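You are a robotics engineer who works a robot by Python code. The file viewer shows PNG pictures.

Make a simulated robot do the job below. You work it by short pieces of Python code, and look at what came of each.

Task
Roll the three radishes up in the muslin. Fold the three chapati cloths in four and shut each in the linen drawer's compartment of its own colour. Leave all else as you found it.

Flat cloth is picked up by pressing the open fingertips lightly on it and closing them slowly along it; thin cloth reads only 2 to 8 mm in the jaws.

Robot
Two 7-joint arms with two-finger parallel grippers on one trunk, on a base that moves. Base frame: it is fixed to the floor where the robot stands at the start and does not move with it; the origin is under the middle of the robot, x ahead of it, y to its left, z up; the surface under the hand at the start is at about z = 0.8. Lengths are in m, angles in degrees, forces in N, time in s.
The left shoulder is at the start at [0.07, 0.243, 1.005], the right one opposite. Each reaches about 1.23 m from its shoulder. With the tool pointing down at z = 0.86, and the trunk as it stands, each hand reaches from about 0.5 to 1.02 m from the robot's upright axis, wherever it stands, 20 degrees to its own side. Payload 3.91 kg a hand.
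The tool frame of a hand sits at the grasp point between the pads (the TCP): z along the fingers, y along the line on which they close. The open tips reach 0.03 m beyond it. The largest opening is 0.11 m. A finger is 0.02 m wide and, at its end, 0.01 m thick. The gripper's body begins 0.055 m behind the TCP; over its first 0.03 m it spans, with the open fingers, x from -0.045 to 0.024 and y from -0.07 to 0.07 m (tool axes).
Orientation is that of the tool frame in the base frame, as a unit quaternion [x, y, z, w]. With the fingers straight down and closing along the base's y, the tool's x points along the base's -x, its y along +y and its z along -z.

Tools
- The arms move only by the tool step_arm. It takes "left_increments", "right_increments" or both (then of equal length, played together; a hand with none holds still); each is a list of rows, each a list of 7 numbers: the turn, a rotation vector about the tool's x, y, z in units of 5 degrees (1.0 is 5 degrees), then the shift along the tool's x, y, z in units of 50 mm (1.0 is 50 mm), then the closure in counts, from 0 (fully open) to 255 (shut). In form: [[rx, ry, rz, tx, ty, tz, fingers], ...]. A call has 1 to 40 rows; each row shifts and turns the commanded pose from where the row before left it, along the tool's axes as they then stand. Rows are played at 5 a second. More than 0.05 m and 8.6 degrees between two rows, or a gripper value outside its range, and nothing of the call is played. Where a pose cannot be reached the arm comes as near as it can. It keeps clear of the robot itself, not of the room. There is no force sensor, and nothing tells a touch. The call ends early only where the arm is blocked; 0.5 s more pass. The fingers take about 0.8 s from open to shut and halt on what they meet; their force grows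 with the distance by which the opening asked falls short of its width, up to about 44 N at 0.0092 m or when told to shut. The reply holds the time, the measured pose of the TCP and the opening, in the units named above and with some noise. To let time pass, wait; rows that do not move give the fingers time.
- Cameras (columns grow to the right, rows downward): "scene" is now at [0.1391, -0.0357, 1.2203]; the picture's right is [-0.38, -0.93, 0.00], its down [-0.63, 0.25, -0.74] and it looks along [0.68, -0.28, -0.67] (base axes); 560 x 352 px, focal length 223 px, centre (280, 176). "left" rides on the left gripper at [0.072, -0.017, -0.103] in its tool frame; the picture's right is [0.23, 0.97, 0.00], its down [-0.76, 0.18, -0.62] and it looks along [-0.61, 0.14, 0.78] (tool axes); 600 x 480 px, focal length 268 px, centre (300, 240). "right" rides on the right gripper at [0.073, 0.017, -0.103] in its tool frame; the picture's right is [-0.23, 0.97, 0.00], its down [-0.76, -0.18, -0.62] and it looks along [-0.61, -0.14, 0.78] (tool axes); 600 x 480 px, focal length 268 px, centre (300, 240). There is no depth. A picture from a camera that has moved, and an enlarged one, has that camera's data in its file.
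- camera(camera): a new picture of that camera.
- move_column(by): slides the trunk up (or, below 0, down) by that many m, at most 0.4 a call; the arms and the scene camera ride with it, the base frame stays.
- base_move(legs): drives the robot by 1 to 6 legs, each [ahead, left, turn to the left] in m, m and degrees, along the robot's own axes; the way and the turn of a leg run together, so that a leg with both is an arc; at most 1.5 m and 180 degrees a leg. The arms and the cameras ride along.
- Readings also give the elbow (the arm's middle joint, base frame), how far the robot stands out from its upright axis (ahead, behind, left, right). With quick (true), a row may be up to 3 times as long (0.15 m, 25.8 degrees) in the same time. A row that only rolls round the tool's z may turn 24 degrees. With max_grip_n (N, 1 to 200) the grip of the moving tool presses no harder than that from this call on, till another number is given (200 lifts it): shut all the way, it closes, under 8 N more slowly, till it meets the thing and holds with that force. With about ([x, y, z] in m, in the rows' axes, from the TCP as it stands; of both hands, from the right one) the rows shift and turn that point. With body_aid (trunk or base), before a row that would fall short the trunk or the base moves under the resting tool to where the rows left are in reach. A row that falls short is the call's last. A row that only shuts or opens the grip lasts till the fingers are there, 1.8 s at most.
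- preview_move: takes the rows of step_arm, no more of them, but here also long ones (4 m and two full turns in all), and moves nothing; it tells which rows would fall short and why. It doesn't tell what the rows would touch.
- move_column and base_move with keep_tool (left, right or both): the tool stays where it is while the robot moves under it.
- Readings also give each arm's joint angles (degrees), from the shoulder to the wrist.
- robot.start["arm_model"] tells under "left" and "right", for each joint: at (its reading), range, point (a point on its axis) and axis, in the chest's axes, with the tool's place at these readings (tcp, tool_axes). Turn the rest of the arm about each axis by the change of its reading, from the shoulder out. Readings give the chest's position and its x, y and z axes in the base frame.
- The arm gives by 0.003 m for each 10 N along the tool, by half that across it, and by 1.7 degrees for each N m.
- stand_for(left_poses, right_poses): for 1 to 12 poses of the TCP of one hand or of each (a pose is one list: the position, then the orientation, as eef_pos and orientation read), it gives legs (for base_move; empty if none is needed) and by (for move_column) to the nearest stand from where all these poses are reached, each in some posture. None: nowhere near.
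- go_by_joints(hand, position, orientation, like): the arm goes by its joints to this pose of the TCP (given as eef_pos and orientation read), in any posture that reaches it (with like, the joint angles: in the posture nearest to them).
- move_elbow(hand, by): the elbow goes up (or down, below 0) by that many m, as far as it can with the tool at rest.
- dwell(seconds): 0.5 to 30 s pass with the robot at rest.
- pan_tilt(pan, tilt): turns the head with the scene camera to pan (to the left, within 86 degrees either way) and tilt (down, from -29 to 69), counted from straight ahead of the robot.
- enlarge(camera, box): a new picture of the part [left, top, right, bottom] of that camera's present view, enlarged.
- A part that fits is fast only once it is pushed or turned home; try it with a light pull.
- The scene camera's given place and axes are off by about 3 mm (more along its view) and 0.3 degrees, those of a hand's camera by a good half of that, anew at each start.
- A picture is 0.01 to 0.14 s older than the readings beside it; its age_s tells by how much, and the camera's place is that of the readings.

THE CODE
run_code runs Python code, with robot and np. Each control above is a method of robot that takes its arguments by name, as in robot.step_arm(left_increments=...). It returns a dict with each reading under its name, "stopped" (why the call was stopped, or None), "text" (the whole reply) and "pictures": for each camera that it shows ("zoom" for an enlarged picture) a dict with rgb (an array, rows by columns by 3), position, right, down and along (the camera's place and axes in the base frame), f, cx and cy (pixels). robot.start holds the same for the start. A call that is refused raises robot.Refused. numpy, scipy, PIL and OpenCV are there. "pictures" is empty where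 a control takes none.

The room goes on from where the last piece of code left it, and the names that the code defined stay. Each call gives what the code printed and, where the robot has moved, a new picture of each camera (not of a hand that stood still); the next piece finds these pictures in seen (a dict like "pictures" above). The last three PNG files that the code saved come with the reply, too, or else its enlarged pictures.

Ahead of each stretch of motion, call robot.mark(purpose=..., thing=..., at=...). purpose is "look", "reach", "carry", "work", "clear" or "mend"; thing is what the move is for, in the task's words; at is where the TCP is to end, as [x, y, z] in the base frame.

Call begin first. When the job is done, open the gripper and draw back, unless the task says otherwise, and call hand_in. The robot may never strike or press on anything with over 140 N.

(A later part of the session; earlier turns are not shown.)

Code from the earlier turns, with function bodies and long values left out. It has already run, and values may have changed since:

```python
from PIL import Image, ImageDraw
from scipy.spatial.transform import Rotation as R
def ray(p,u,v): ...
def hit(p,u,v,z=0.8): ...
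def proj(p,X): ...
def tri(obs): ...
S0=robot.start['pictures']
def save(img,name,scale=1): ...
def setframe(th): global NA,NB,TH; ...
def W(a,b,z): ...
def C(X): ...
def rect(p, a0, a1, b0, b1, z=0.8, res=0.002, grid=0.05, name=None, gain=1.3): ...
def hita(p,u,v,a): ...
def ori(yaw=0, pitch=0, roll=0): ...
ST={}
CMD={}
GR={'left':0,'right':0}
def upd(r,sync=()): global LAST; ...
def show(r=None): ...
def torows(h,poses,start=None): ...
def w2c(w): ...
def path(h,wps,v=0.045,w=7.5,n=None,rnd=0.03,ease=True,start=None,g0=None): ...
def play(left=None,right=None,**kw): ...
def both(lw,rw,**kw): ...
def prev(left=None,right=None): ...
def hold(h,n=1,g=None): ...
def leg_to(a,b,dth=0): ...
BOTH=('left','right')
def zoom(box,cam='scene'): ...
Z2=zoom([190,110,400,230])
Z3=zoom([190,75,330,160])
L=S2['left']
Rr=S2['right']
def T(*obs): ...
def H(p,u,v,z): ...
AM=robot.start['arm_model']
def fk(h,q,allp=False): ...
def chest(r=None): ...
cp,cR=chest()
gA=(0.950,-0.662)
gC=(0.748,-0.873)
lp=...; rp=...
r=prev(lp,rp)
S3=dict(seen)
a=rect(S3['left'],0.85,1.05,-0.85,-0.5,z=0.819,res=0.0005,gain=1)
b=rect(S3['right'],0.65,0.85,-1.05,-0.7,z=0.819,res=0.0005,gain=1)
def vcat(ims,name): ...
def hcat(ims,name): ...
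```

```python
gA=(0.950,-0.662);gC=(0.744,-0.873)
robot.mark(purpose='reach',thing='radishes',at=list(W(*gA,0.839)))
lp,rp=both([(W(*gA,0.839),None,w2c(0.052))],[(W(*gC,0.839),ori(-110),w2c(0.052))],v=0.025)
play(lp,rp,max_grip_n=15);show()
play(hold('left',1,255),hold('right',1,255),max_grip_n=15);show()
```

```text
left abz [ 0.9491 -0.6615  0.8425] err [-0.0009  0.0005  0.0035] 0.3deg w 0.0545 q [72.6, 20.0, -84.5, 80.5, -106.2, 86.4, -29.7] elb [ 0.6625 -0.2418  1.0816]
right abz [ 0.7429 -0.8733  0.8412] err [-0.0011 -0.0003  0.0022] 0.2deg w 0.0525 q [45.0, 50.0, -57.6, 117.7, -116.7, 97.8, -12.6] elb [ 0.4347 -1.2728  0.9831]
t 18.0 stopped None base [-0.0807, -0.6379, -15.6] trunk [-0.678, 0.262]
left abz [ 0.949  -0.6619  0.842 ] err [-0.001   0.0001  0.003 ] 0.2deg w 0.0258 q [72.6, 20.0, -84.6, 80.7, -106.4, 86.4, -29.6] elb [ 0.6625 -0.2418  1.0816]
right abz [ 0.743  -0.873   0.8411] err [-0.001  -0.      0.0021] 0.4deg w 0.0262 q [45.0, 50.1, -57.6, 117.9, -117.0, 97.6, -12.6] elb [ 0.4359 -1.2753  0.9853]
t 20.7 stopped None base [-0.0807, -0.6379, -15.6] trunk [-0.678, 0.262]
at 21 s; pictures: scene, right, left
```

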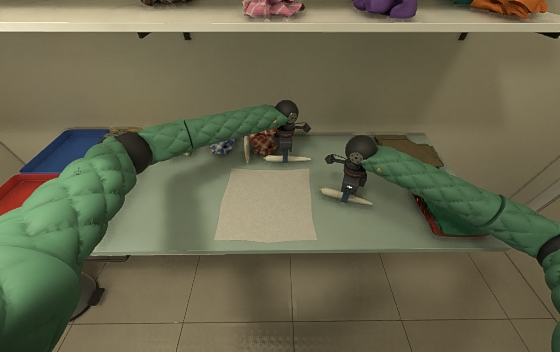

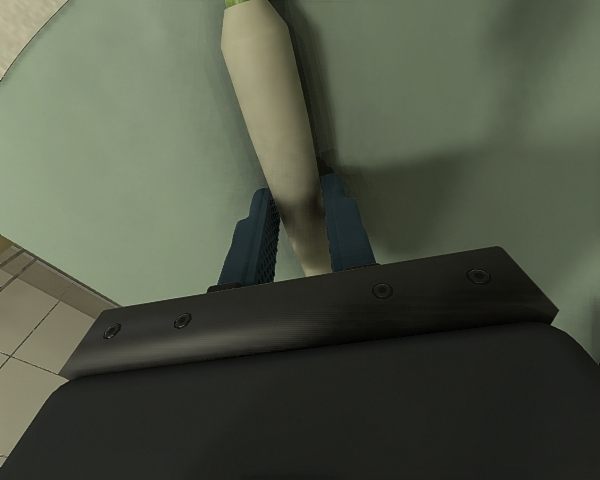

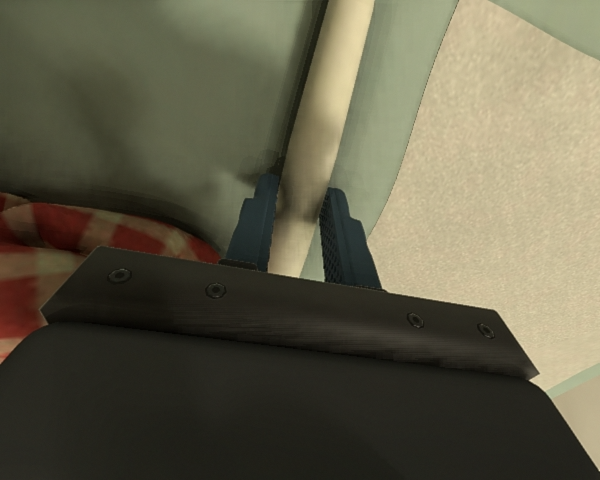

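```python
robot.mark(purpose='carry',thing='first radish',at=list(W(0.772,-0.589,0.842)))
lp,rp=both([(W(0.945,-0.662,0.885),),(W(0.772,-0.589,0.885),ori(88)),(W(0.772,-0.589,0.842),)],[(W(*gC,0.885),),(W(0.735,-0.83,0.89),ori(-88))],v=0.04)
play(lp,rp);show()
```

```text
left abz [ 0.7715 -0.5866  0.844 ] err [-0.0005  0.0024  0.002 ] 0.1deg w 0.0258 q [69.0, 35.1, -86.2, 110.2, -109.4, 88.0, -17.0] elb [ 0.6003 -0.1132  1.0685]
right abz [ 0.7349 -0.8285  0.892 ] err [-0.0001  0.0015  0.002 ] 0.3deg w 0.0262 q [50.6, 47.1, -59.8, 120.5, -113.5, 101.6, -28.2] elb [ 0.4728 -1.2538  0.9992]
t 22.8 stopped None base [-0.0807, -0.6379, -15.6] trunk [-0.678, 0.262]
at 23 s; pictures: scene, right, left
```

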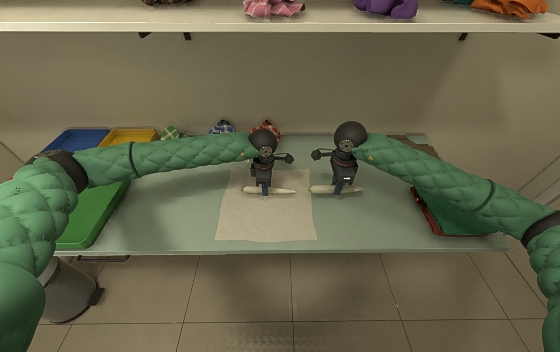

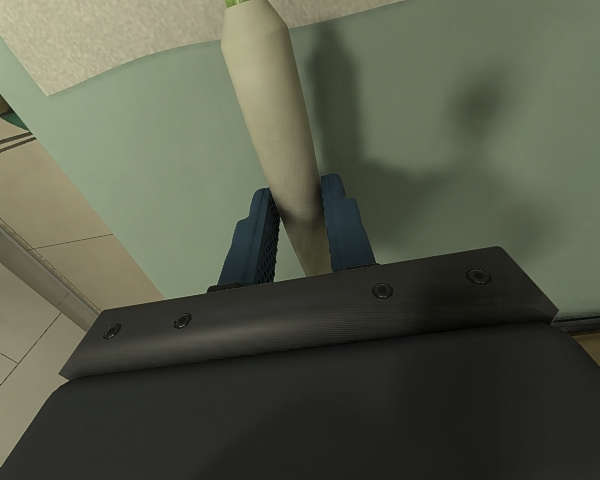

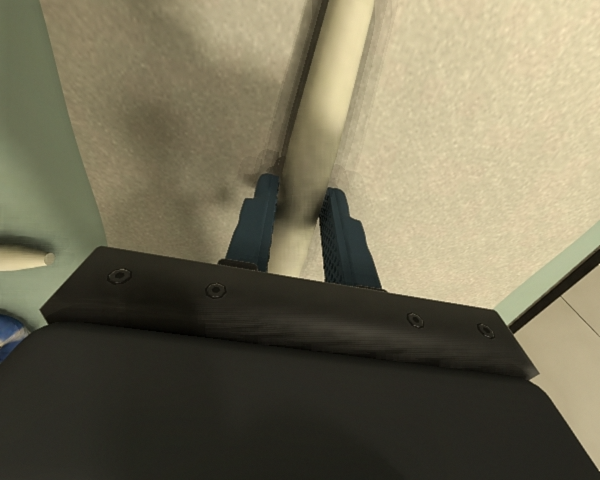

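```python
robot.mark(purpose='clear',thing='first radish',at=list(W(0.76,-0.27,0.93)))
play(hold('left',1,w2c(0.036)))
lp=path('left',[(W(0.772,-0.589,0.895),),(W(0.76,-0.27,0.93),None,w2c(0.045))])
play(lp[:5])
robot.mark(purpose='carry',thing='second radish',at=list(W(0.7325,-0.584,0.841)))
rp=path('right',[(W(0.728,-0.584,0.885),),(W(0.7325,-0.584,0.841),)],v=0.035)
play(lp[5:],rp);show()
S4=dict(seen)
z=zoom([200,150,340,250]);save(z['rgb'],'a.png',1.5)
```

```text
left abz [ 0.7623 -0.2697  0.9317] err [0.0023 0.0003 0.0017] 0.4deg w 0.0441 q [71.2, 66.1, -79.5, 116.7, -100.2, 87.3, -41.9] elb [0.4076 0.0878 1.1584]
right abz [ 0.7336 -0.5818  0.8423] err [0.0011 0.0022 0.0013] 0.3deg w 0.0262 q [60.3, 24.4, -77.9, 109.5, -116.5, 97.3, -11.6] elb [ 0.6052 -1.07    0.9853]
t 28.3 stopped None base [-0.0807, -0.6379, -15.6] trunk [-0.678, 0.262]
at 28 s; pictures: scene, right, left, a.png
```

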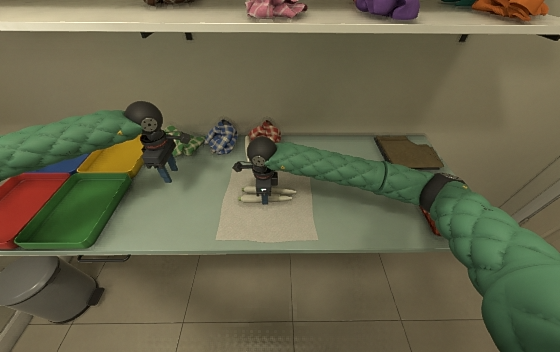

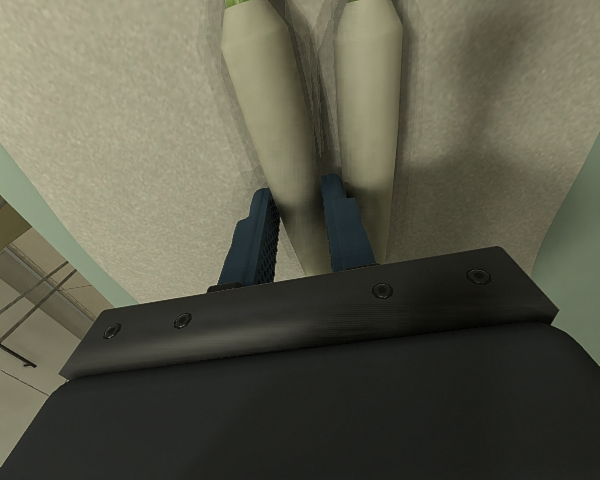

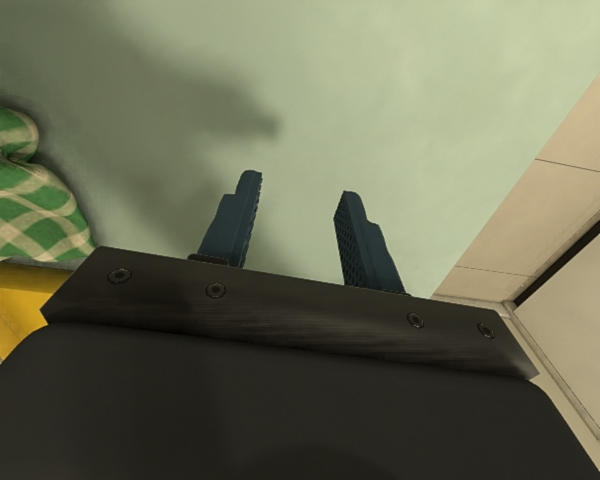

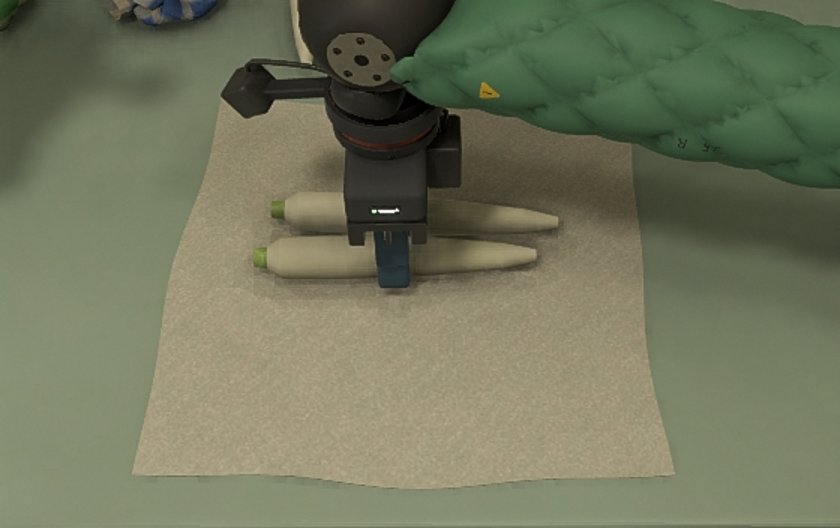

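```python
robot.mark(purpose='clear',thing='second radish',at=list(W(0.731,-0.584,0.89)))
play(right=[(W(0.7315,-0.584,0.841),CMD['right'][1],w2c(0.032))]*2)
rp=path('right',[(W(0.7315,-0.584,0.895),),(W(0.88,-0.53,0.92),ori(-30)),(W(0.995,-0.499,0.90),ori(7),w2c(0.04))])
r=prev(right=rp)
robot.mark(purpose='reach',thing='third radish',at=list(W(0.995,-0.499,0.90)))
play(right=rp);show()
S5=dict(seen)
rect(S5['right'],0.85,1.15,-0.65,-0.35,z=0.819,res=0.0005,gain=1.2,name='a.png')
z=zoom([200,150,340,250]);rect(z,0.55,0.95,-0.8,-0.4,z=0.82,res=0.0006,gain=1.2,name='b.png')
```

```text
every row is in reach
left abz [ 0.7624 -0.2699  0.932 ] err [0.0024 0.0001 0.002 ] 0.2deg w 0.0441 q [71.3, 66.1, -79.5, 116.9, -100.2, 87.4, -41.7] elb [0.4076 0.0878 1.1584]
right abz [ 0.9973 -0.4997  0.9022] err [ 0.0023 -0.0007  0.0022] 0.2deg w 0.0393 q [77.0, 7.0, -83.1, 66.0, -104.3, 89.0, -128.8] elb [ 0.6914 -0.9084  1.1143]
t 32.6 stopped None base [-0.0807, -0.6379, -15.6] trunk [-0.678, 0.262]
at 33 s; pictures: scene, right, a.png, b.png
```

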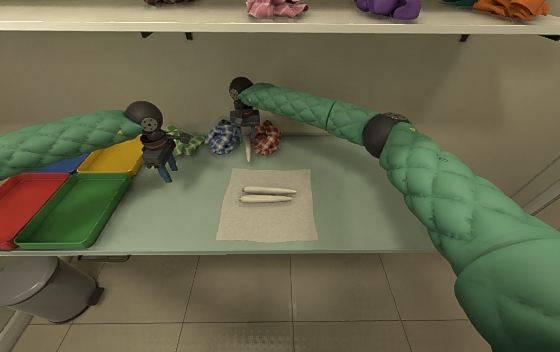

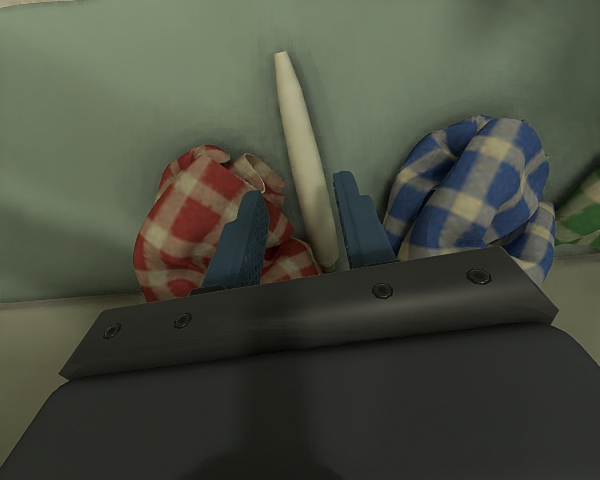

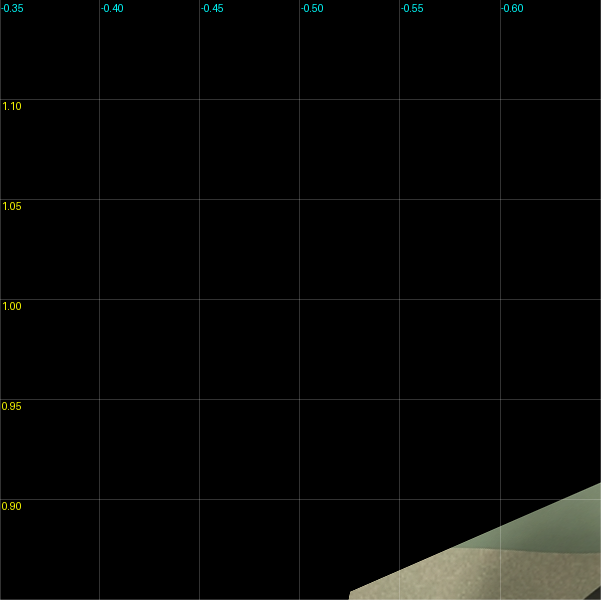

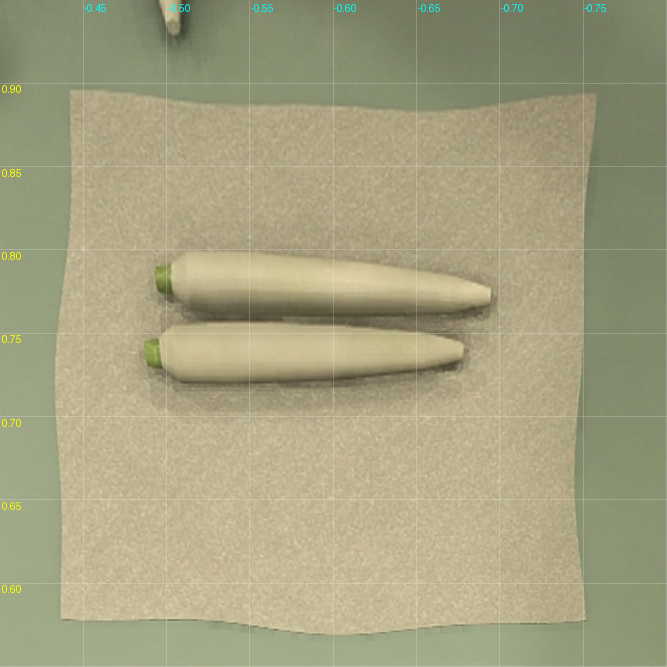

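```python
S5=dict(seen)
rect(S5['right'],0.85,1.15,-0.65,-0.35,z=0.82,res=0.0005,gain=1.2,name='a.png')
T((S5['right'],281,52),(Z3,213.5,234),(L,507.5,79))
def cam(c='scene'):
    r=robot.camera(camera=c);return r['pictures'][c]
r=robot.camera(camera='right');print(r.keys())
```

```text
[ 0.9339 -0.5047  0.8175] [array([-2.8,  2.3]), array([0. , 1.7]), array([2.7, 0.8])]
dict_keys(['stopped', 'text', 'taken', 'pictures'])
at 33 s; pictures: a.png
```

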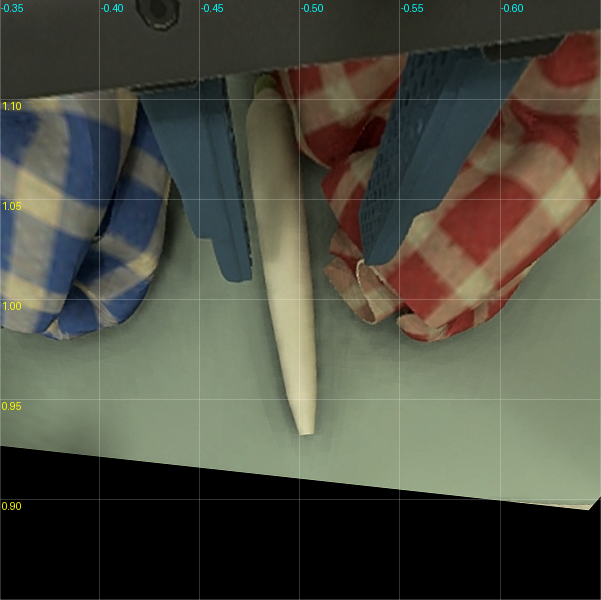

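```python
robot.mark(purpose='reach',thing='third radish',at=list(W(0.993,-0.4945,0.841)))
play(right=path('right',[(W(0.993,-0.4945,0.87),None,w2c(0.034)),(W(0.993,-0.4945,0.841),)],v=0.025))
play(right=hold('right',1,255),max_grip_n=20);show()
robot.mark(purpose='carry',thing='third radish',at=list(W(0.752,-0.563,0.885)))
rp=path('right',[(W(0.975,-0.497,0.875),),(W(0.87,-0.51,0.905),ori(0)),(W(0.7515,-0.563,0.885),ori(-90))],v=0.04)
play(right=rp);show()
```

```text
left abz [ 0.7625 -0.2696  0.9318] err [0.0025 0.0004 0.0018] 0.2deg w 0.0441 q [71.3, 66.1, -79.5, 116.9, -100.2, 87.5, -41.7] elb [0.4076 0.0878 1.1584]
right abz [ 0.9937 -0.4945  0.8421] err [0.0007 0.     0.0011] 0.3deg w 0.0233 q [73.7, 5.8, -84.2, 63.5, -106.6, 86.0, -129.6] elb [ 0.6838 -0.895   1.0867]
t 35.8 stopped None base [-0.0807, -0.6379, -15.6] trunk [-0.678, 0.262]
left abz [ 0.7625 -0.2696  0.9318] err [0.0025 0.0004 0.0018] 0.2deg w 0.0441 q [71.3, 66.1, -79.5, 116.7, -100.1, 87.4, -41.9] elb [0.406  0.0856 1.1565]
right abz [ 0.752  -0.5614  0.8858] err [0.0005 0.0016 0.0008] 0.1deg w 0.0232 q [63.0, 21.7, -75.7, 107.5, -113.4, 100.3, -9.8] elb [ 0.6209 -1.0437  1.0059]
t 39.7 stopped None base [-0.0807, -0.6379, -15.6] trunk [-0.678, 0.262]
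at 40 s; pictures: scene, right
```

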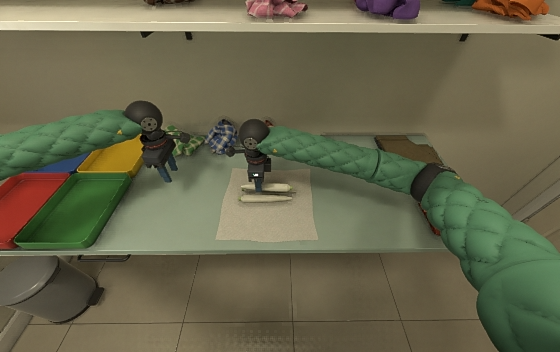

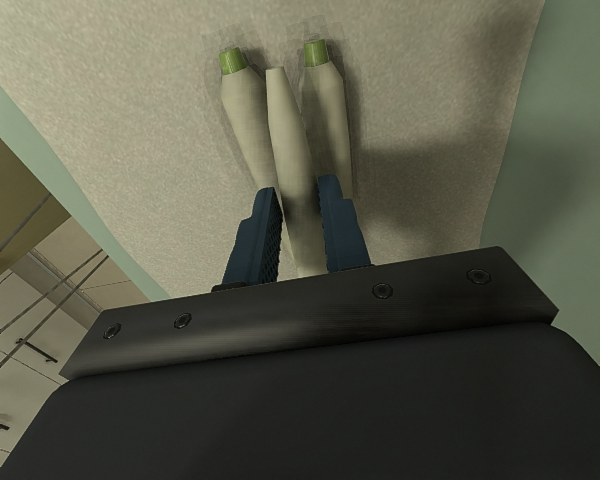

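```python
S6=dict(seen)
a=rect(S6['right'],0.68,0.83,-0.65,-0.42,z=0.821,res=0.0004,gain=1.2)
b=rect(S6['right'],0.68,0.83,-0.65,-0.42,z=0.863,res=0.0004,gain=1.2)
hcat([a,b],'a.png')
z=zoom([220,165,320,225]);save(z['rgb'],'b.png',1.5)
```

```text
at 40 s; pictures: a.png, b.png
```

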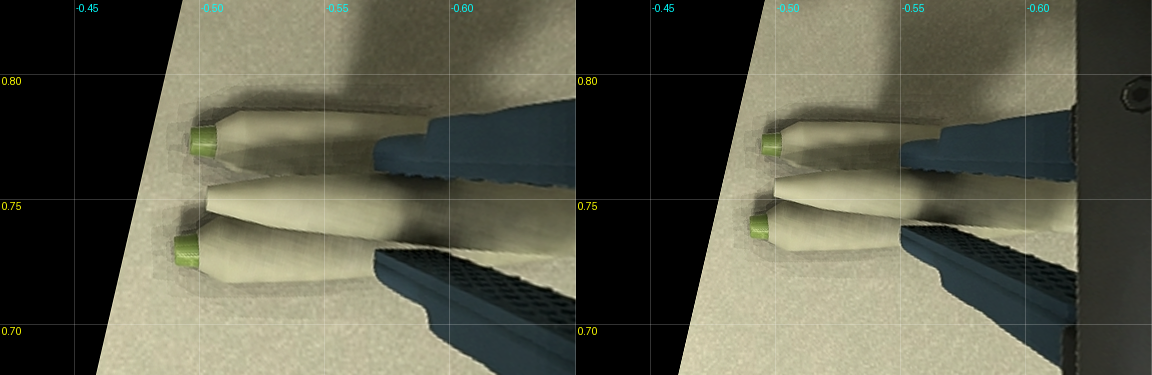

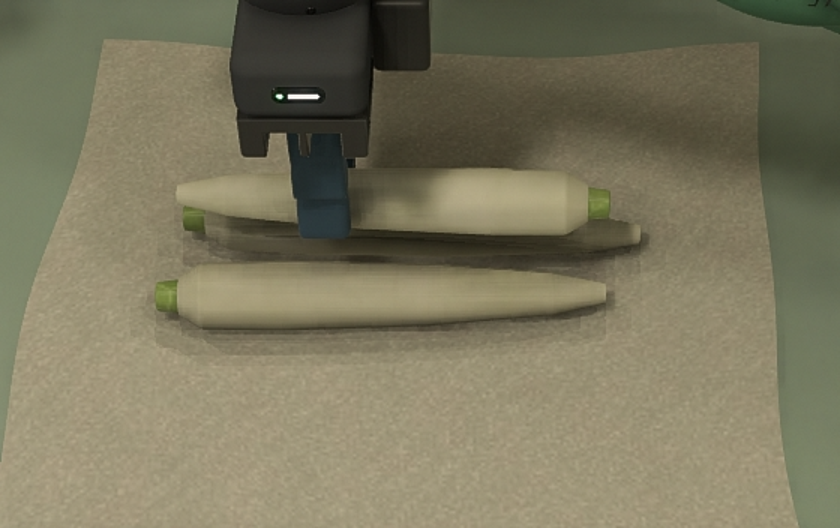

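```python
robot.mark(purpose='carry',thing='third radish',at=list(W(0.7512,-0.563,0.864)))
play(right=path('right',[(W(0.7512,-0.563,0.864),ori(-87.5))],v=0.012));show()
robot.mark(purpose='clear',thing='third radish',at=list(W(0.7512,-0.563,0.91)))
play(right=hold('right',2,w2c(0.033)))
rp=path('right',[(W(0.7512,-0.563,0.91),),(W(0.86,-0.725,0.91),ori(-90),w2c(0.045))])
lp=path('left',[(W(0.86,-0.40,0.91),ori(90),w2c(0.045))],n=len(rp))
robot.mark(purpose='reach',thing='muslin far edge',at=list(W(0.86,-0.725,0.91)))
play(lp,rp);show()
z=zoom([200,150,340,250]);save(z['rgb'],'a.png',1.5)
```

```text
left abz [ 0.7625 -0.2698  0.9318] err [0.0025 0.0002 0.0018] 0.2deg w 0.0441 q [71.3, 66.1, -79.5, 116.7, -100.1, 87.4, -41.9] elb [0.406  0.0856 1.1565]
right abz [ 0.7506 -0.5624  0.8657] err [-0.0006  0.0006  0.0017] 0.1deg w 0.0232 q [62.3, 21.9, -77.0, 107.0, -114.7, 98.7, -12.6] elb [ 0.6199 -1.0477  1.0039]
t 40.6 stopped None base [-0.0807, -0.6379, -15.6] trunk [-0.678, 0.262]
left abz [ 0.8598 -0.4006  0.9128] err [-0.0002 -0.0006  0.0028] 0.2deg w 0.0441 q [72.9, 48.7, -80.7, 104.6, -102.2, 89.0, -34.8] elb [ 0.533  -0.0152  1.1272]
right abz [ 0.8605 -0.7244  0.9127] err [0.0005 0.0006 0.0027] 0.2deg w 0.0442 q [67.1, 34.4, -73.1, 102.0, -108.4, 96.8, -26.6] elb [ 0.5971 -1.1543  1.0628]
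t 43.5 stopped None base [-0.0807, -0.6379, -15.6] trunk [-0.678, 0.262]
at 43 s; pictures: scene, right, left, a.png
```

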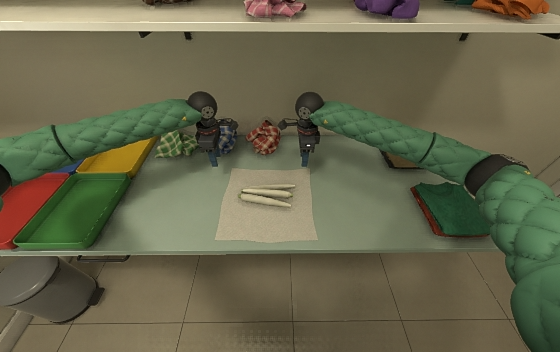

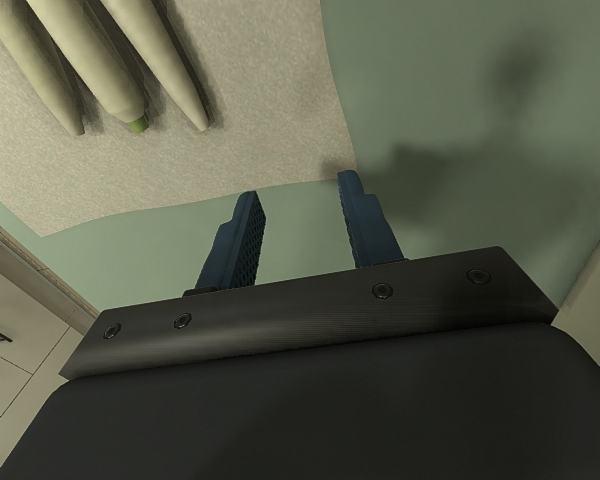

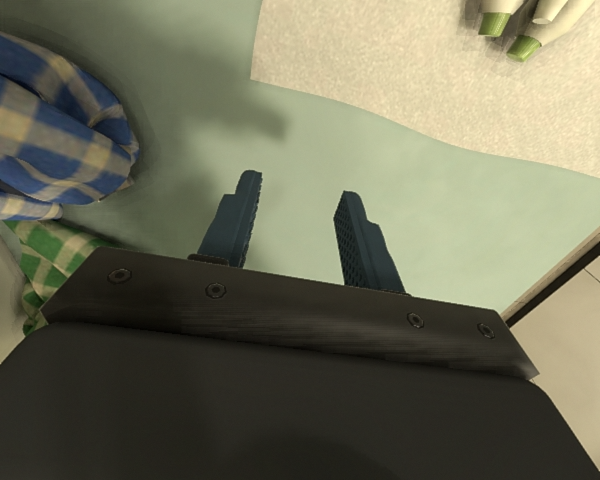

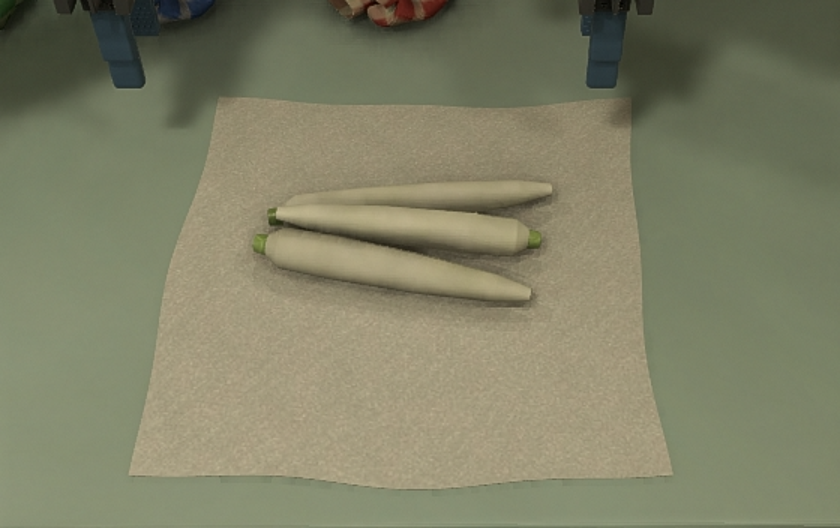

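```python
S7=dict(seen)
a=rect(z,0.65,0.95,-0.8,-0.4,z=0.82,res=0.0006,gain=1.2)
b=rect(S7['right'],0.65,0.95,-0.8,-0.6,z=0.82,res=0.0006,gain=1.2)
hcat([a,b],'a.png')
print('far tip');T((S7['right'],204,128),(z,550/1.5,188/1.5))
print('near tip');T((S7['right'],79,133),(z,530/1.5,293/1.5))
print('B stem');T((S7['right'],141,130),(z,541/1.5,239/1.5))
print('far stem');T((S7['left'],490,35),(z,268/1.5,216/1.5))
print('near stem');T((S7['left'],516,58),(z,254/1.5,243/1.5))
print('B tip');T((S7['left'],541,21),(z,276/1.5,213/1.5))
print('FL');T((S7['left'],251,78),(z,219/1.5,97/1.5))
print('NR');T((S7['right'],42,237),(z,672/1.5,475/1.5))
```

```text
far tip
[ 0.801  -0.6918  0.8209] [array([-0.5, -1.1]), array([ 0.7, -0.1])]
near tip
[ 0.7111 -0.6748  0.8173] [array([-1.2, -1.8]), array([ 1.2, -0.1])]
B stem
[ 0.7561 -0.6835  0.8185] [array([-0.6, -1. ]), array([ 0.7, -0.1])]
far stem
[ 0.7716 -0.4936  0.8248] [array([ 0.9, -2.5]), array([-1.1,  0.2])]
near stem
[ 0.7487 -0.4872  0.8237] [array([ 0.6, -1.3]), array([-0.6,  0.1])]
B tip
[ 0.7597 -0.5025  0.8417] [array([ 1.3, -3. ]), array([-1.2,  0.2])]
FL
[ 0.9024 -0.4398  0.8141] [array([ 0. , -0.7]), array([-0.3,  0. ])]
NR
[ 0.5882 -0.7551  0.8019] [array([-0.8, -1. ]), array([ 1.2, -0.3])]
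at 43 s; pictures: a.png
```

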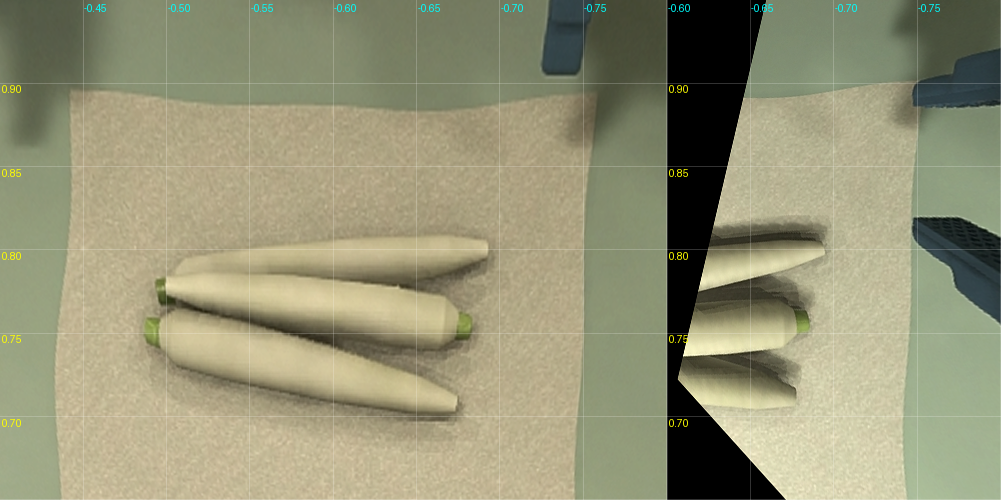

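```python
robot.mark(purpose='mend',thing='radishes',at=list(W(0.7555,-0.615,0.839)))
rp=path('right',[(W(0.7555,-0.615,0.90),ori(-91),0),(W(0.7555,-0.615,0.839),)],v=0.035,rnd=0.02)
play(right=rp,max_grip_n=12);show()
play(right=[(CMD['right'][0],CMD['right'][1],w2c(w)) for w in np.linspace(0.10,0.046,8)],max_grip_n=12);show()
z=zoom([210,160,330,235]);save(z['rgb'],'a.png',1.5)
```

```text
left abz [ 0.8601 -0.4007  0.9126] err [ 0.0001 -0.0007  0.0026] 0.2deg w 0.0441 q [72.9, 48.6, -80.7, 104.6, -102.3, 89.0, -34.8] elb [ 0.5362 -0.0137  1.1252]
right abz [ 0.756  -0.6134  0.8395] err [0.0005 0.0016 0.0005] 0.3deg w 0.1097 q [61.8, 27.2, -78.6, 108.7, -115.1, 95.6, -11.7] elb [ 0.6013 -1.0968  1.0052]
t 45.5 stopped None base [-0.0807, -0.6379, -15.6] trunk [-0.678, 0.262]
left abz [ 0.8601 -0.4008  0.9125] err [ 0.0001 -0.0008  0.0025] 0.2deg w 0.0441 q [72.9, 48.6, -80.7, 104.6, -102.3, 89.0, -34.8] elb [ 0.5362 -0.0137  1.1252]
right abz [ 0.7556 -0.6138  0.8399] err [0.0001 0.0012 0.0009] 0.3deg w 0.0758 q [61.7, 27.3, -78.5, 108.8, -115.1, 95.5, -11.4] elb [ 0.6027 -1.0963  1.0031]
t 68.2 stopped None base [-0.0807, -0.6379, -15.6] trunk [-0.678, 0.262]
at 68 s; pictures: scene, right, a.png
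```

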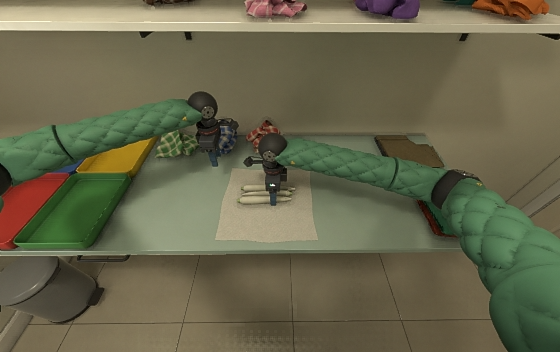

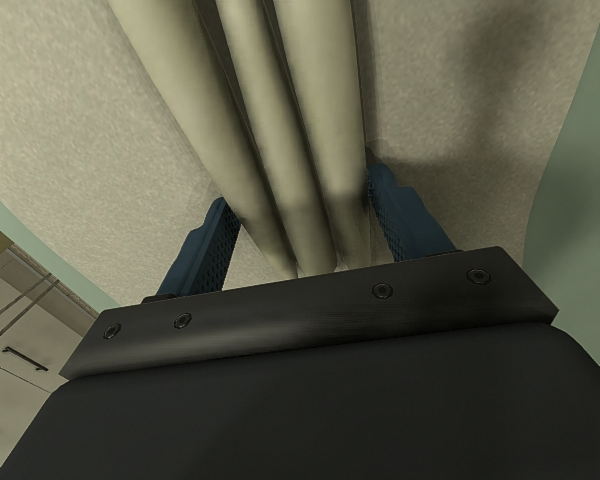

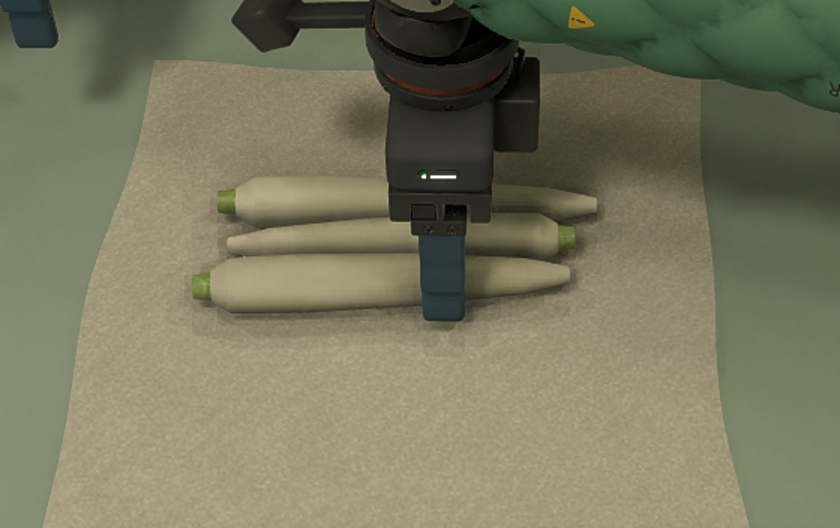

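```python
import datetime;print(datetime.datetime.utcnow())
robot.mark(purpose='carry',thing='radishes',at=list(W(0.740,-0.618,0.839)))
rp=path('right',[(W(0.7555,-0.615,0.843),),(W(0.740,-0.618,0.843),ori(-90)),(W(0.740,-0.618,0.839),)],v=0.008,rnd=0.002)
play(right=rp);show()
robot.mark(purpose='clear',thing='radishes',at=list(W(0.74,-0.618,0.89)))
play(right=hold('right',1,w2c(0.09)))
rp=path('right',[(W(0.740,-0.618,0.895),),(W(0.893,-0.715,0.885),ori(-90),w2c(0.04))])
lp=path('left',[(W(0.895,-0.478,0.885),ori(90),w2c(0.04))],n=len(rp))
robot.mark(purpose='reach',thing='muslin far edge',at=list(W(0.893,-0.715,0.885)))
prev(lp,rp)
play(lp,rp);show()
z=zoom([200,150,340,250]);save(z['rgb'],'a.png',1.5)
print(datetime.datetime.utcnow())
```

```text
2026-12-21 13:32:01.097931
left abz [ 0.8602 -0.4008  0.9125] err [ 0.0002 -0.0008  0.0025] 0.2deg w 0.0441 q [72.9, 48.6, -80.7, 104.5, -102.3, 89.0, -34.8] elb [ 0.5362 -0.0137  1.1252]
right abz [ 0.7404 -0.6166  0.8402] err [0.0004 0.0014 0.0012] 0.1deg w 0.0757 q [61.4, 28.0, -78.9, 110.7, -115.2, 95.7, -11.3] elb [ 0.5999 -1.1011  1.0017]
t 69.8 stopped None base [-0.0807, -0.6379, -15.6] trunk [-0.678, 0.262]
every row is in reach
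left abz [ 0.8953 -0.4777  0.8885] err [0.0003 0.0003 0.0035] 0.3deg w 0.0405 q [73.1, 39.9, -82.5, 98.1, -103.7, 87.9, -32.3] elb [ 0.5865 -0.0782  1.1094]
right abz [ 0.8928 -0.7169  0.8883] err [-0.0002 -0.0019  0.0033] 0.1deg w 0.0679 q [67.0, 31.8, -74.1, 96.1, -109.6, 94.7, -29.7] elb [ 0.6075 -1.135   1.0598]
t 72.9 stopped None base [-0.0807, -0.6379, -15.6] trunk [-0.678, 0.262]
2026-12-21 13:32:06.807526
at 73 s; pictures: scene, right, left, a.png
```

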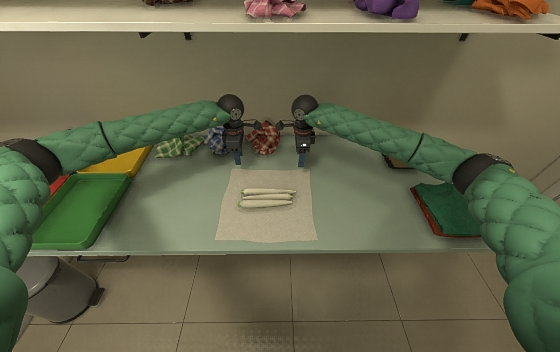

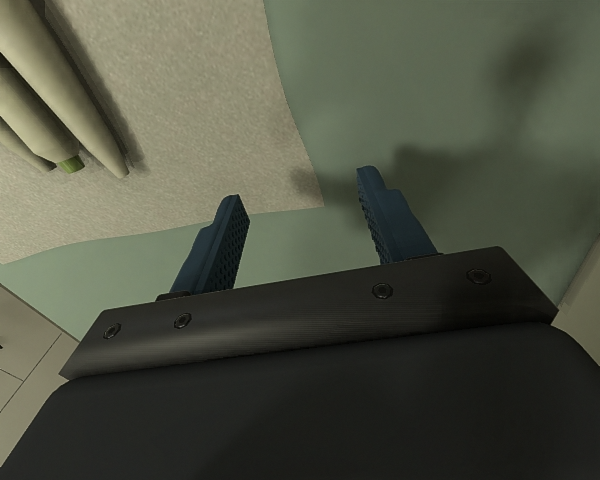

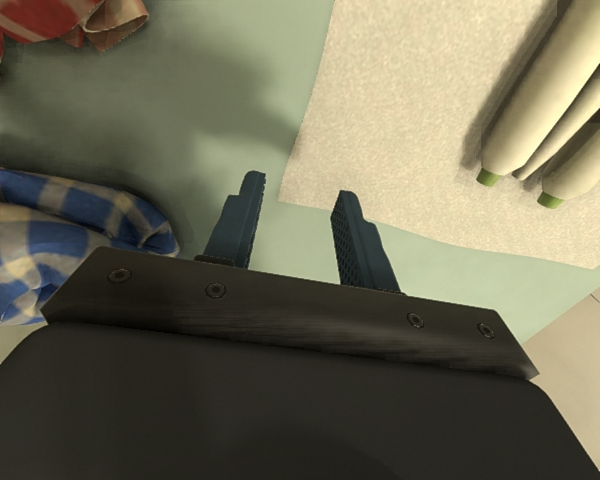

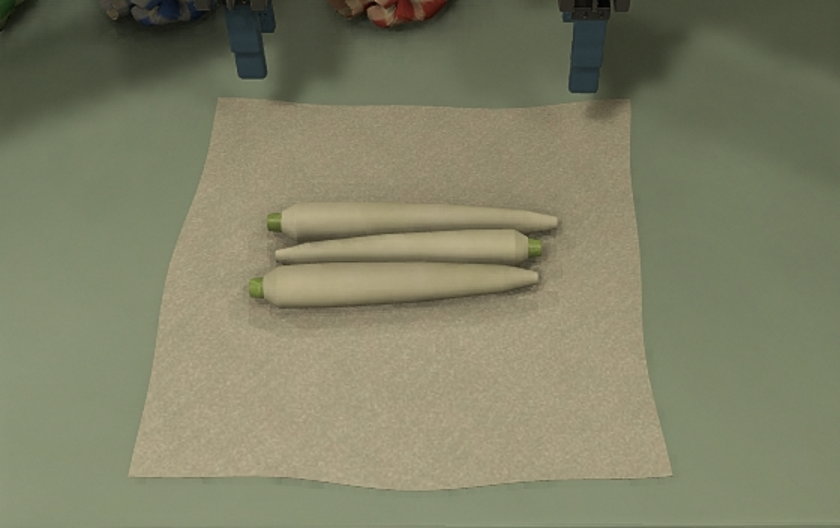

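```python
S8=dict(seen)
a=rect(S8['left'],0.7,0.95,-0.6,-0.4,z=0.807,res=0.0005,gain=1)
b=rect(S8['right'],0.7,0.95,-0.8,-0.6,z=0.807,res=0.0005,gain=1.2)
hcat([a,b],'a.png')
print('FL');T((S8['left'],279,200),(S7['left'],251,78))
print('FL');T((S8['left'],279,200),(S7['left'],251,78),(L,592,59))
print('FR');T((S8['right'],324,206),(S3['left'],421,1),(z,630/1.5,99/1.5))
print('NR');T((S7['right'],42,237),(S3['right'],32,150))
rect(z,0.55,0.95,-0.8,-0.4,z=0.82,res=0.0006,gain=1.2,name='b.png')
```

```text
FL
[ 0.9038 -0.4368  0.7968] [array([-0.9,  0.2]), array([ 1.1, -0.2])]
FL
[ 0.9043 -0.4371  0.7985] [array([-1.6,  0.9]), array([ 0. , -0.3]), array([ 0.1, -2. ])]
FR
[ 0.9057 -0.7587  0.8077] [array([2. , 0.3]), array([ 2.9, -1.1]), array([-1. ,  0.6])]
NR
[ 0.5815 -0.7579  0.7989] [array([-1.9,  0.5]), array([ 2.3, -0.8])]
at 73 s; pictures: a.png, b.png
```

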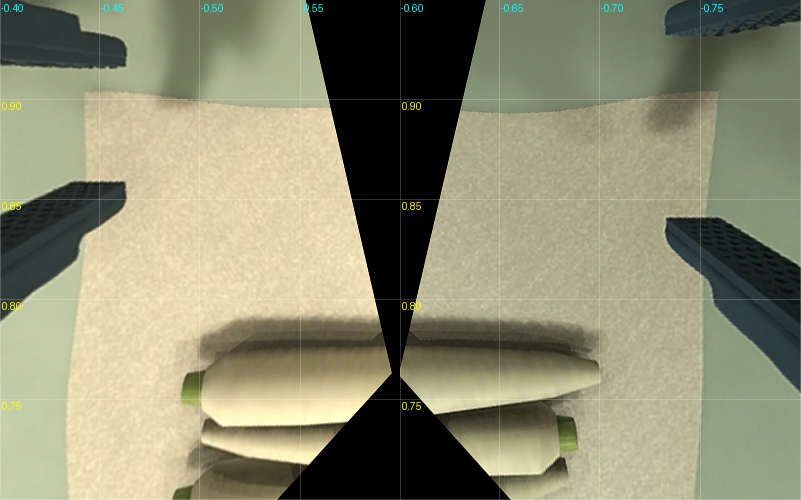

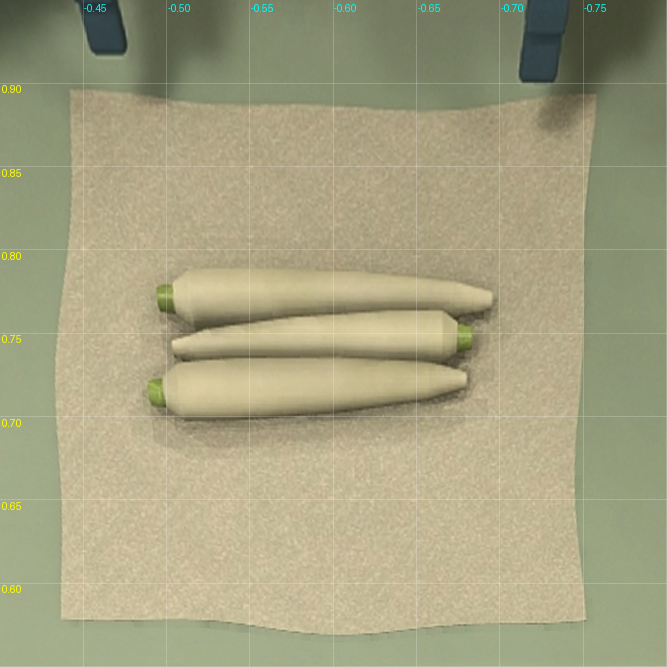

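```python
robot.mark(purpose='reach',thing='muslin far edge',at=list(W(0.877,-0.478,0.83)))
lp,rp=both([(W(0.877,-0.478,0.86),None,w2c(0.036)),(W(0.877,-0.478,0.832),)],[(W(0.874,-0.715,0.86),None,w2c(0.036)),(W(0.874,-0.715,0.832),)],v=0.015)
play(lp,rp,max_grip_n=200);show()
def zerr(h): return (ST[h][0]-CMD[h][0])[2]
for i in range(4):
    need=[h for h in BOTH if zerr(h)<0.0042]
    if not need: break
    play(**{h:[(CMD[h][0]-[0,0,0.0025],CMD[h][1],GR[h])] for h in need});print([(round(ST[h][0][2],4),round(zerr(h),4)) for h in BOTH])
show()
```

```text
left abz [ 0.8775 -0.478   0.8335] err [ 0.0005 -0.      0.0015] 0.3deg w 0.0355 q [69.7, 40.2, -84.0, 98.6, -106.7, 84.8, -31.5] elb [ 0.5763 -0.0719  1.0839]
right abz [ 0.8728 -0.7138  0.8343] err [-0.0012  0.0012  0.0023] 0.4deg w 0.0361 q [63.7, 32.3, -76.1, 97.0, -112.7, 91.6, -28.3] elb [ 0.5913 -1.1383  1.0285]
t 75.0 stopped None base [-0.0807, -0.6379, -15.6] trunk [-0.678, 0.262]
[(np.float64(0.8331), np.float64(0.0036)), (np.float64(0.8313), np.float64(0.0018))]
[(np.float64(0.8308), np.float64(0.0038)), (np.float64(0.8311), np.float64(0.0041))]
[(np.float64(0.8307), np.float64(0.0062)), (np.float64(0.8311), np.float64(0.0066))]
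left abz [ 0.8776 -0.478   0.8307] err [ 0.0006 -0.      0.0062] 0.3deg w 0.0355 q [69.5, 40.1, -84.1, 98.3, -107.0, 84.4, -31.7] elb [ 0.5758 -0.0717  1.0818]
right abz [ 0.8738 -0.7142  0.8311] err [-0.0002  0.0008  0.0066] 0.4deg w 0.0361 q [63.6, 32.1, -76.2, 96.5, -112.8, 91.4, -28.6] elb [ 0.5923 -1.1357  1.0286]
t 76.9 stopped None base [-0.0807, -0.6379, -15.6] trunk [-0.678, 0.262]
at 77 s; pictures: scene, right, left
```

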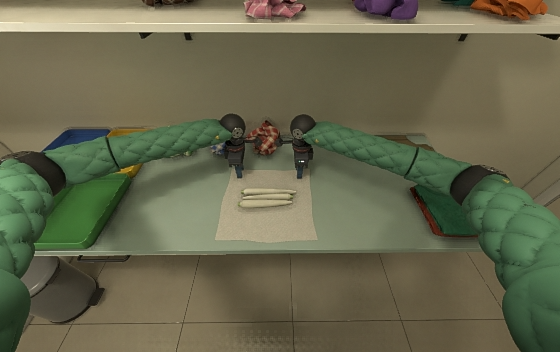

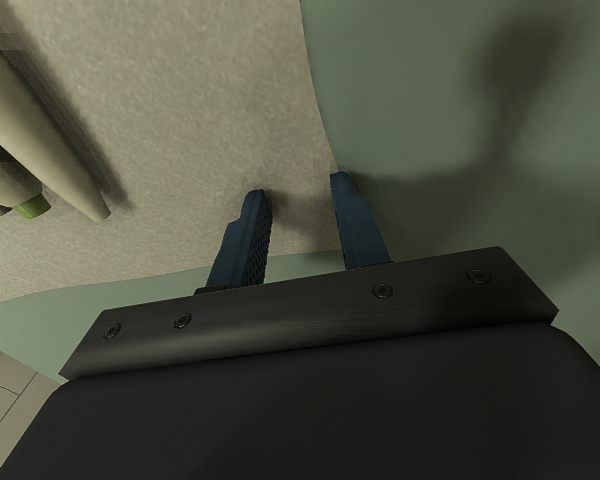

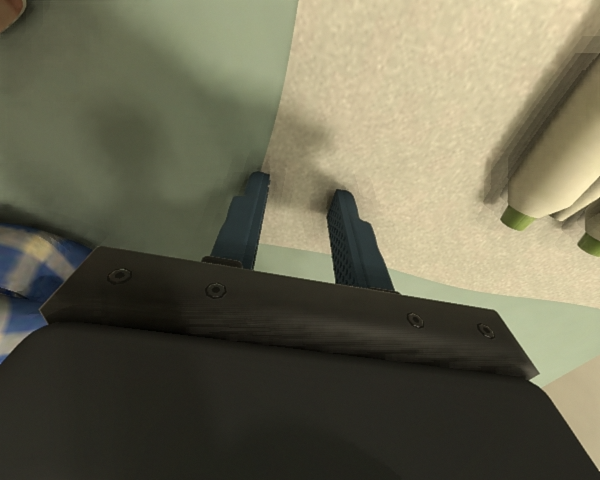

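```python
ZT=0.800;ZP=0.8268
def pinch(h,w0,shift,n=6,z=None):
    P,Q=CMD[h];P=P.copy()
    if z is not None:P[2]=z
    out=[]
    for t in np.linspace(0,1,n+1)[1:]:
        out.append((P+np.array(shift)*t,Q,w2c(w0*(1-t))))
    return out
robot.mark(purpose='work',thing='muslin far edge',at=list(W(0.861,-0.478,0.83)))
play(pinch('left',0.036,-NA*0.016,z=ZP),pinch('right',0.036,-NA*0.016,z=ZP));show()
lp,rp=both([(W(0.85,-0.478,0.865),)],[(W(0.847,-0.715,0.865),)],v=0.02)
play(lp,rp);show()
z=zoom([200,140,340,240]);save(z['rgb'],'a.png',1.5)
```

```text
left abz [ 0.8624 -0.4782  0.8318] err [ 0.0014 -0.0002  0.005 ] 0.5deg w 0.0 q [69.1, 41.1, -84.2, 100.8, -107.5, 84.4, -30.3] elb [ 0.5698 -0.0666  1.0821]
right abz [ 0.859  -0.7131  0.8317] err [0.001  0.0019 0.0049] 0.4deg w 0.0 q [63.2, 32.9, -76.3, 98.8, -113.1, 91.5, -27.1] elb [ 0.5892 -1.1426  1.0264]
t 78.5 stopped None base [-0.0807, -0.6379, -15.6] trunk [-0.678, 0.262]
left abz [ 0.8504 -0.4768  0.8677] err [0.0004 0.0012 0.0027] 0.5deg w 0.0 q [70.8, 42.3, -83.0, 104.0, -105.6, 87.0, -28.8] elb [ 0.5702 -0.0595  1.0975]
right abz [ 0.847  -0.7134  0.8659] err [-0.      0.0016  0.0009] 0.2deg w 0.0 q [64.7, 33.8, -75.3, 102.0, -111.0, 94.1, -25.4] elb [ 0.5931 -1.1504  1.0372]
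t 79.6 stopped None base [-0.0807, -0.6379, -15.6] trunk [-0.678, 0.262]
at 80 s; pictures: scene, right, left, a.png
```

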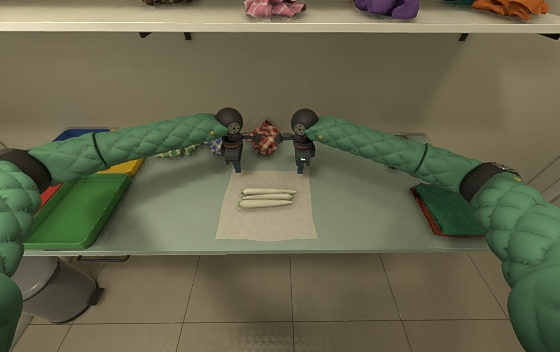

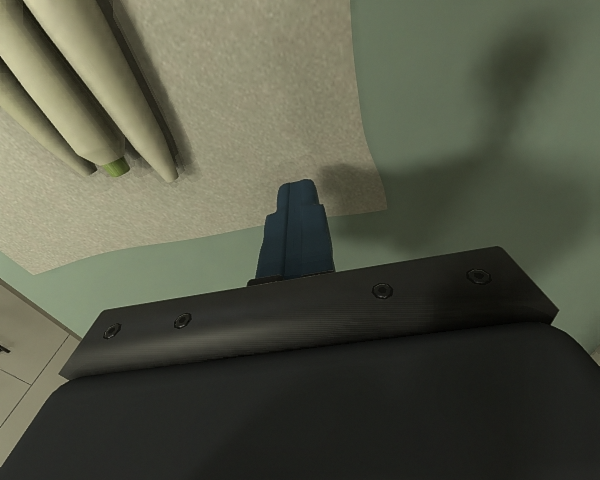

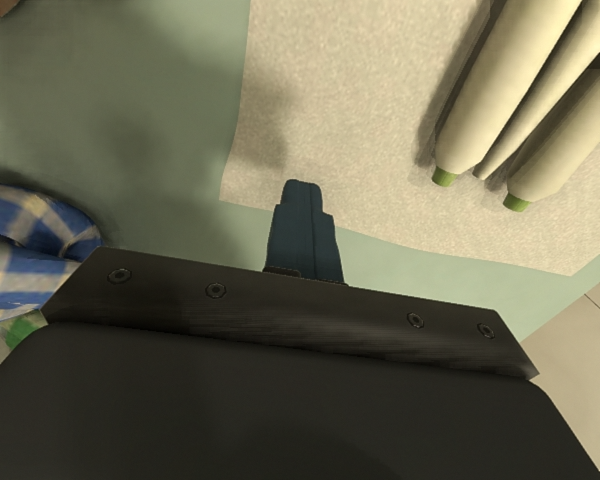

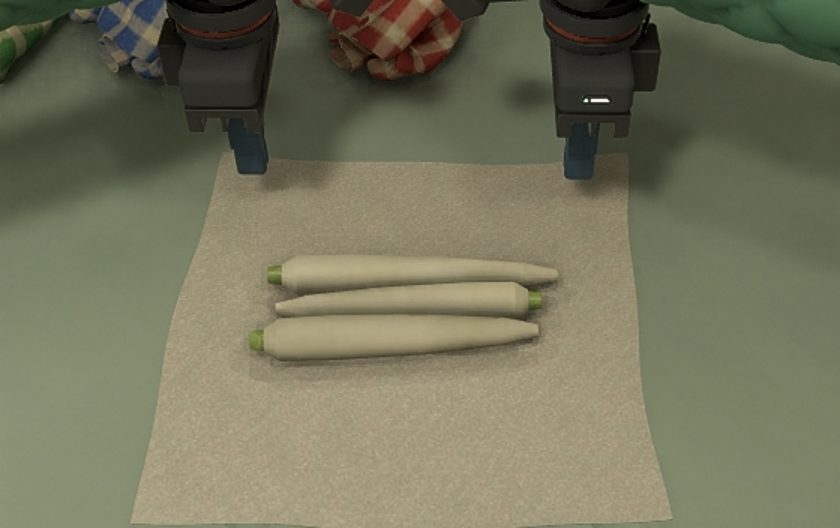

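```python
S9=dict(seen)
a=rect(S9['left'],0.7,0.95,-0.6,-0.4,z=0.802,res=0.0005,gain=1)
b=rect(S9['right'],0.7,0.95,-0.8,-0.6,z=0.802,res=0.0005,gain=1.2)
c=rect(S8['left'],0.7,0.95,-0.6,-0.4,z=0.802,res=0.0005,gain=1)
hcat([c,a,b],'a.png')
z1=zoom([150,0,400,250],'left');save(z1['rgb'],'b.png',1.5)
z2=zoom([210,215,320,260]);save(z2['rgb'],'c.png',2)
```

```text
at 80 s; pictures: a.png, b.png, c.png
```

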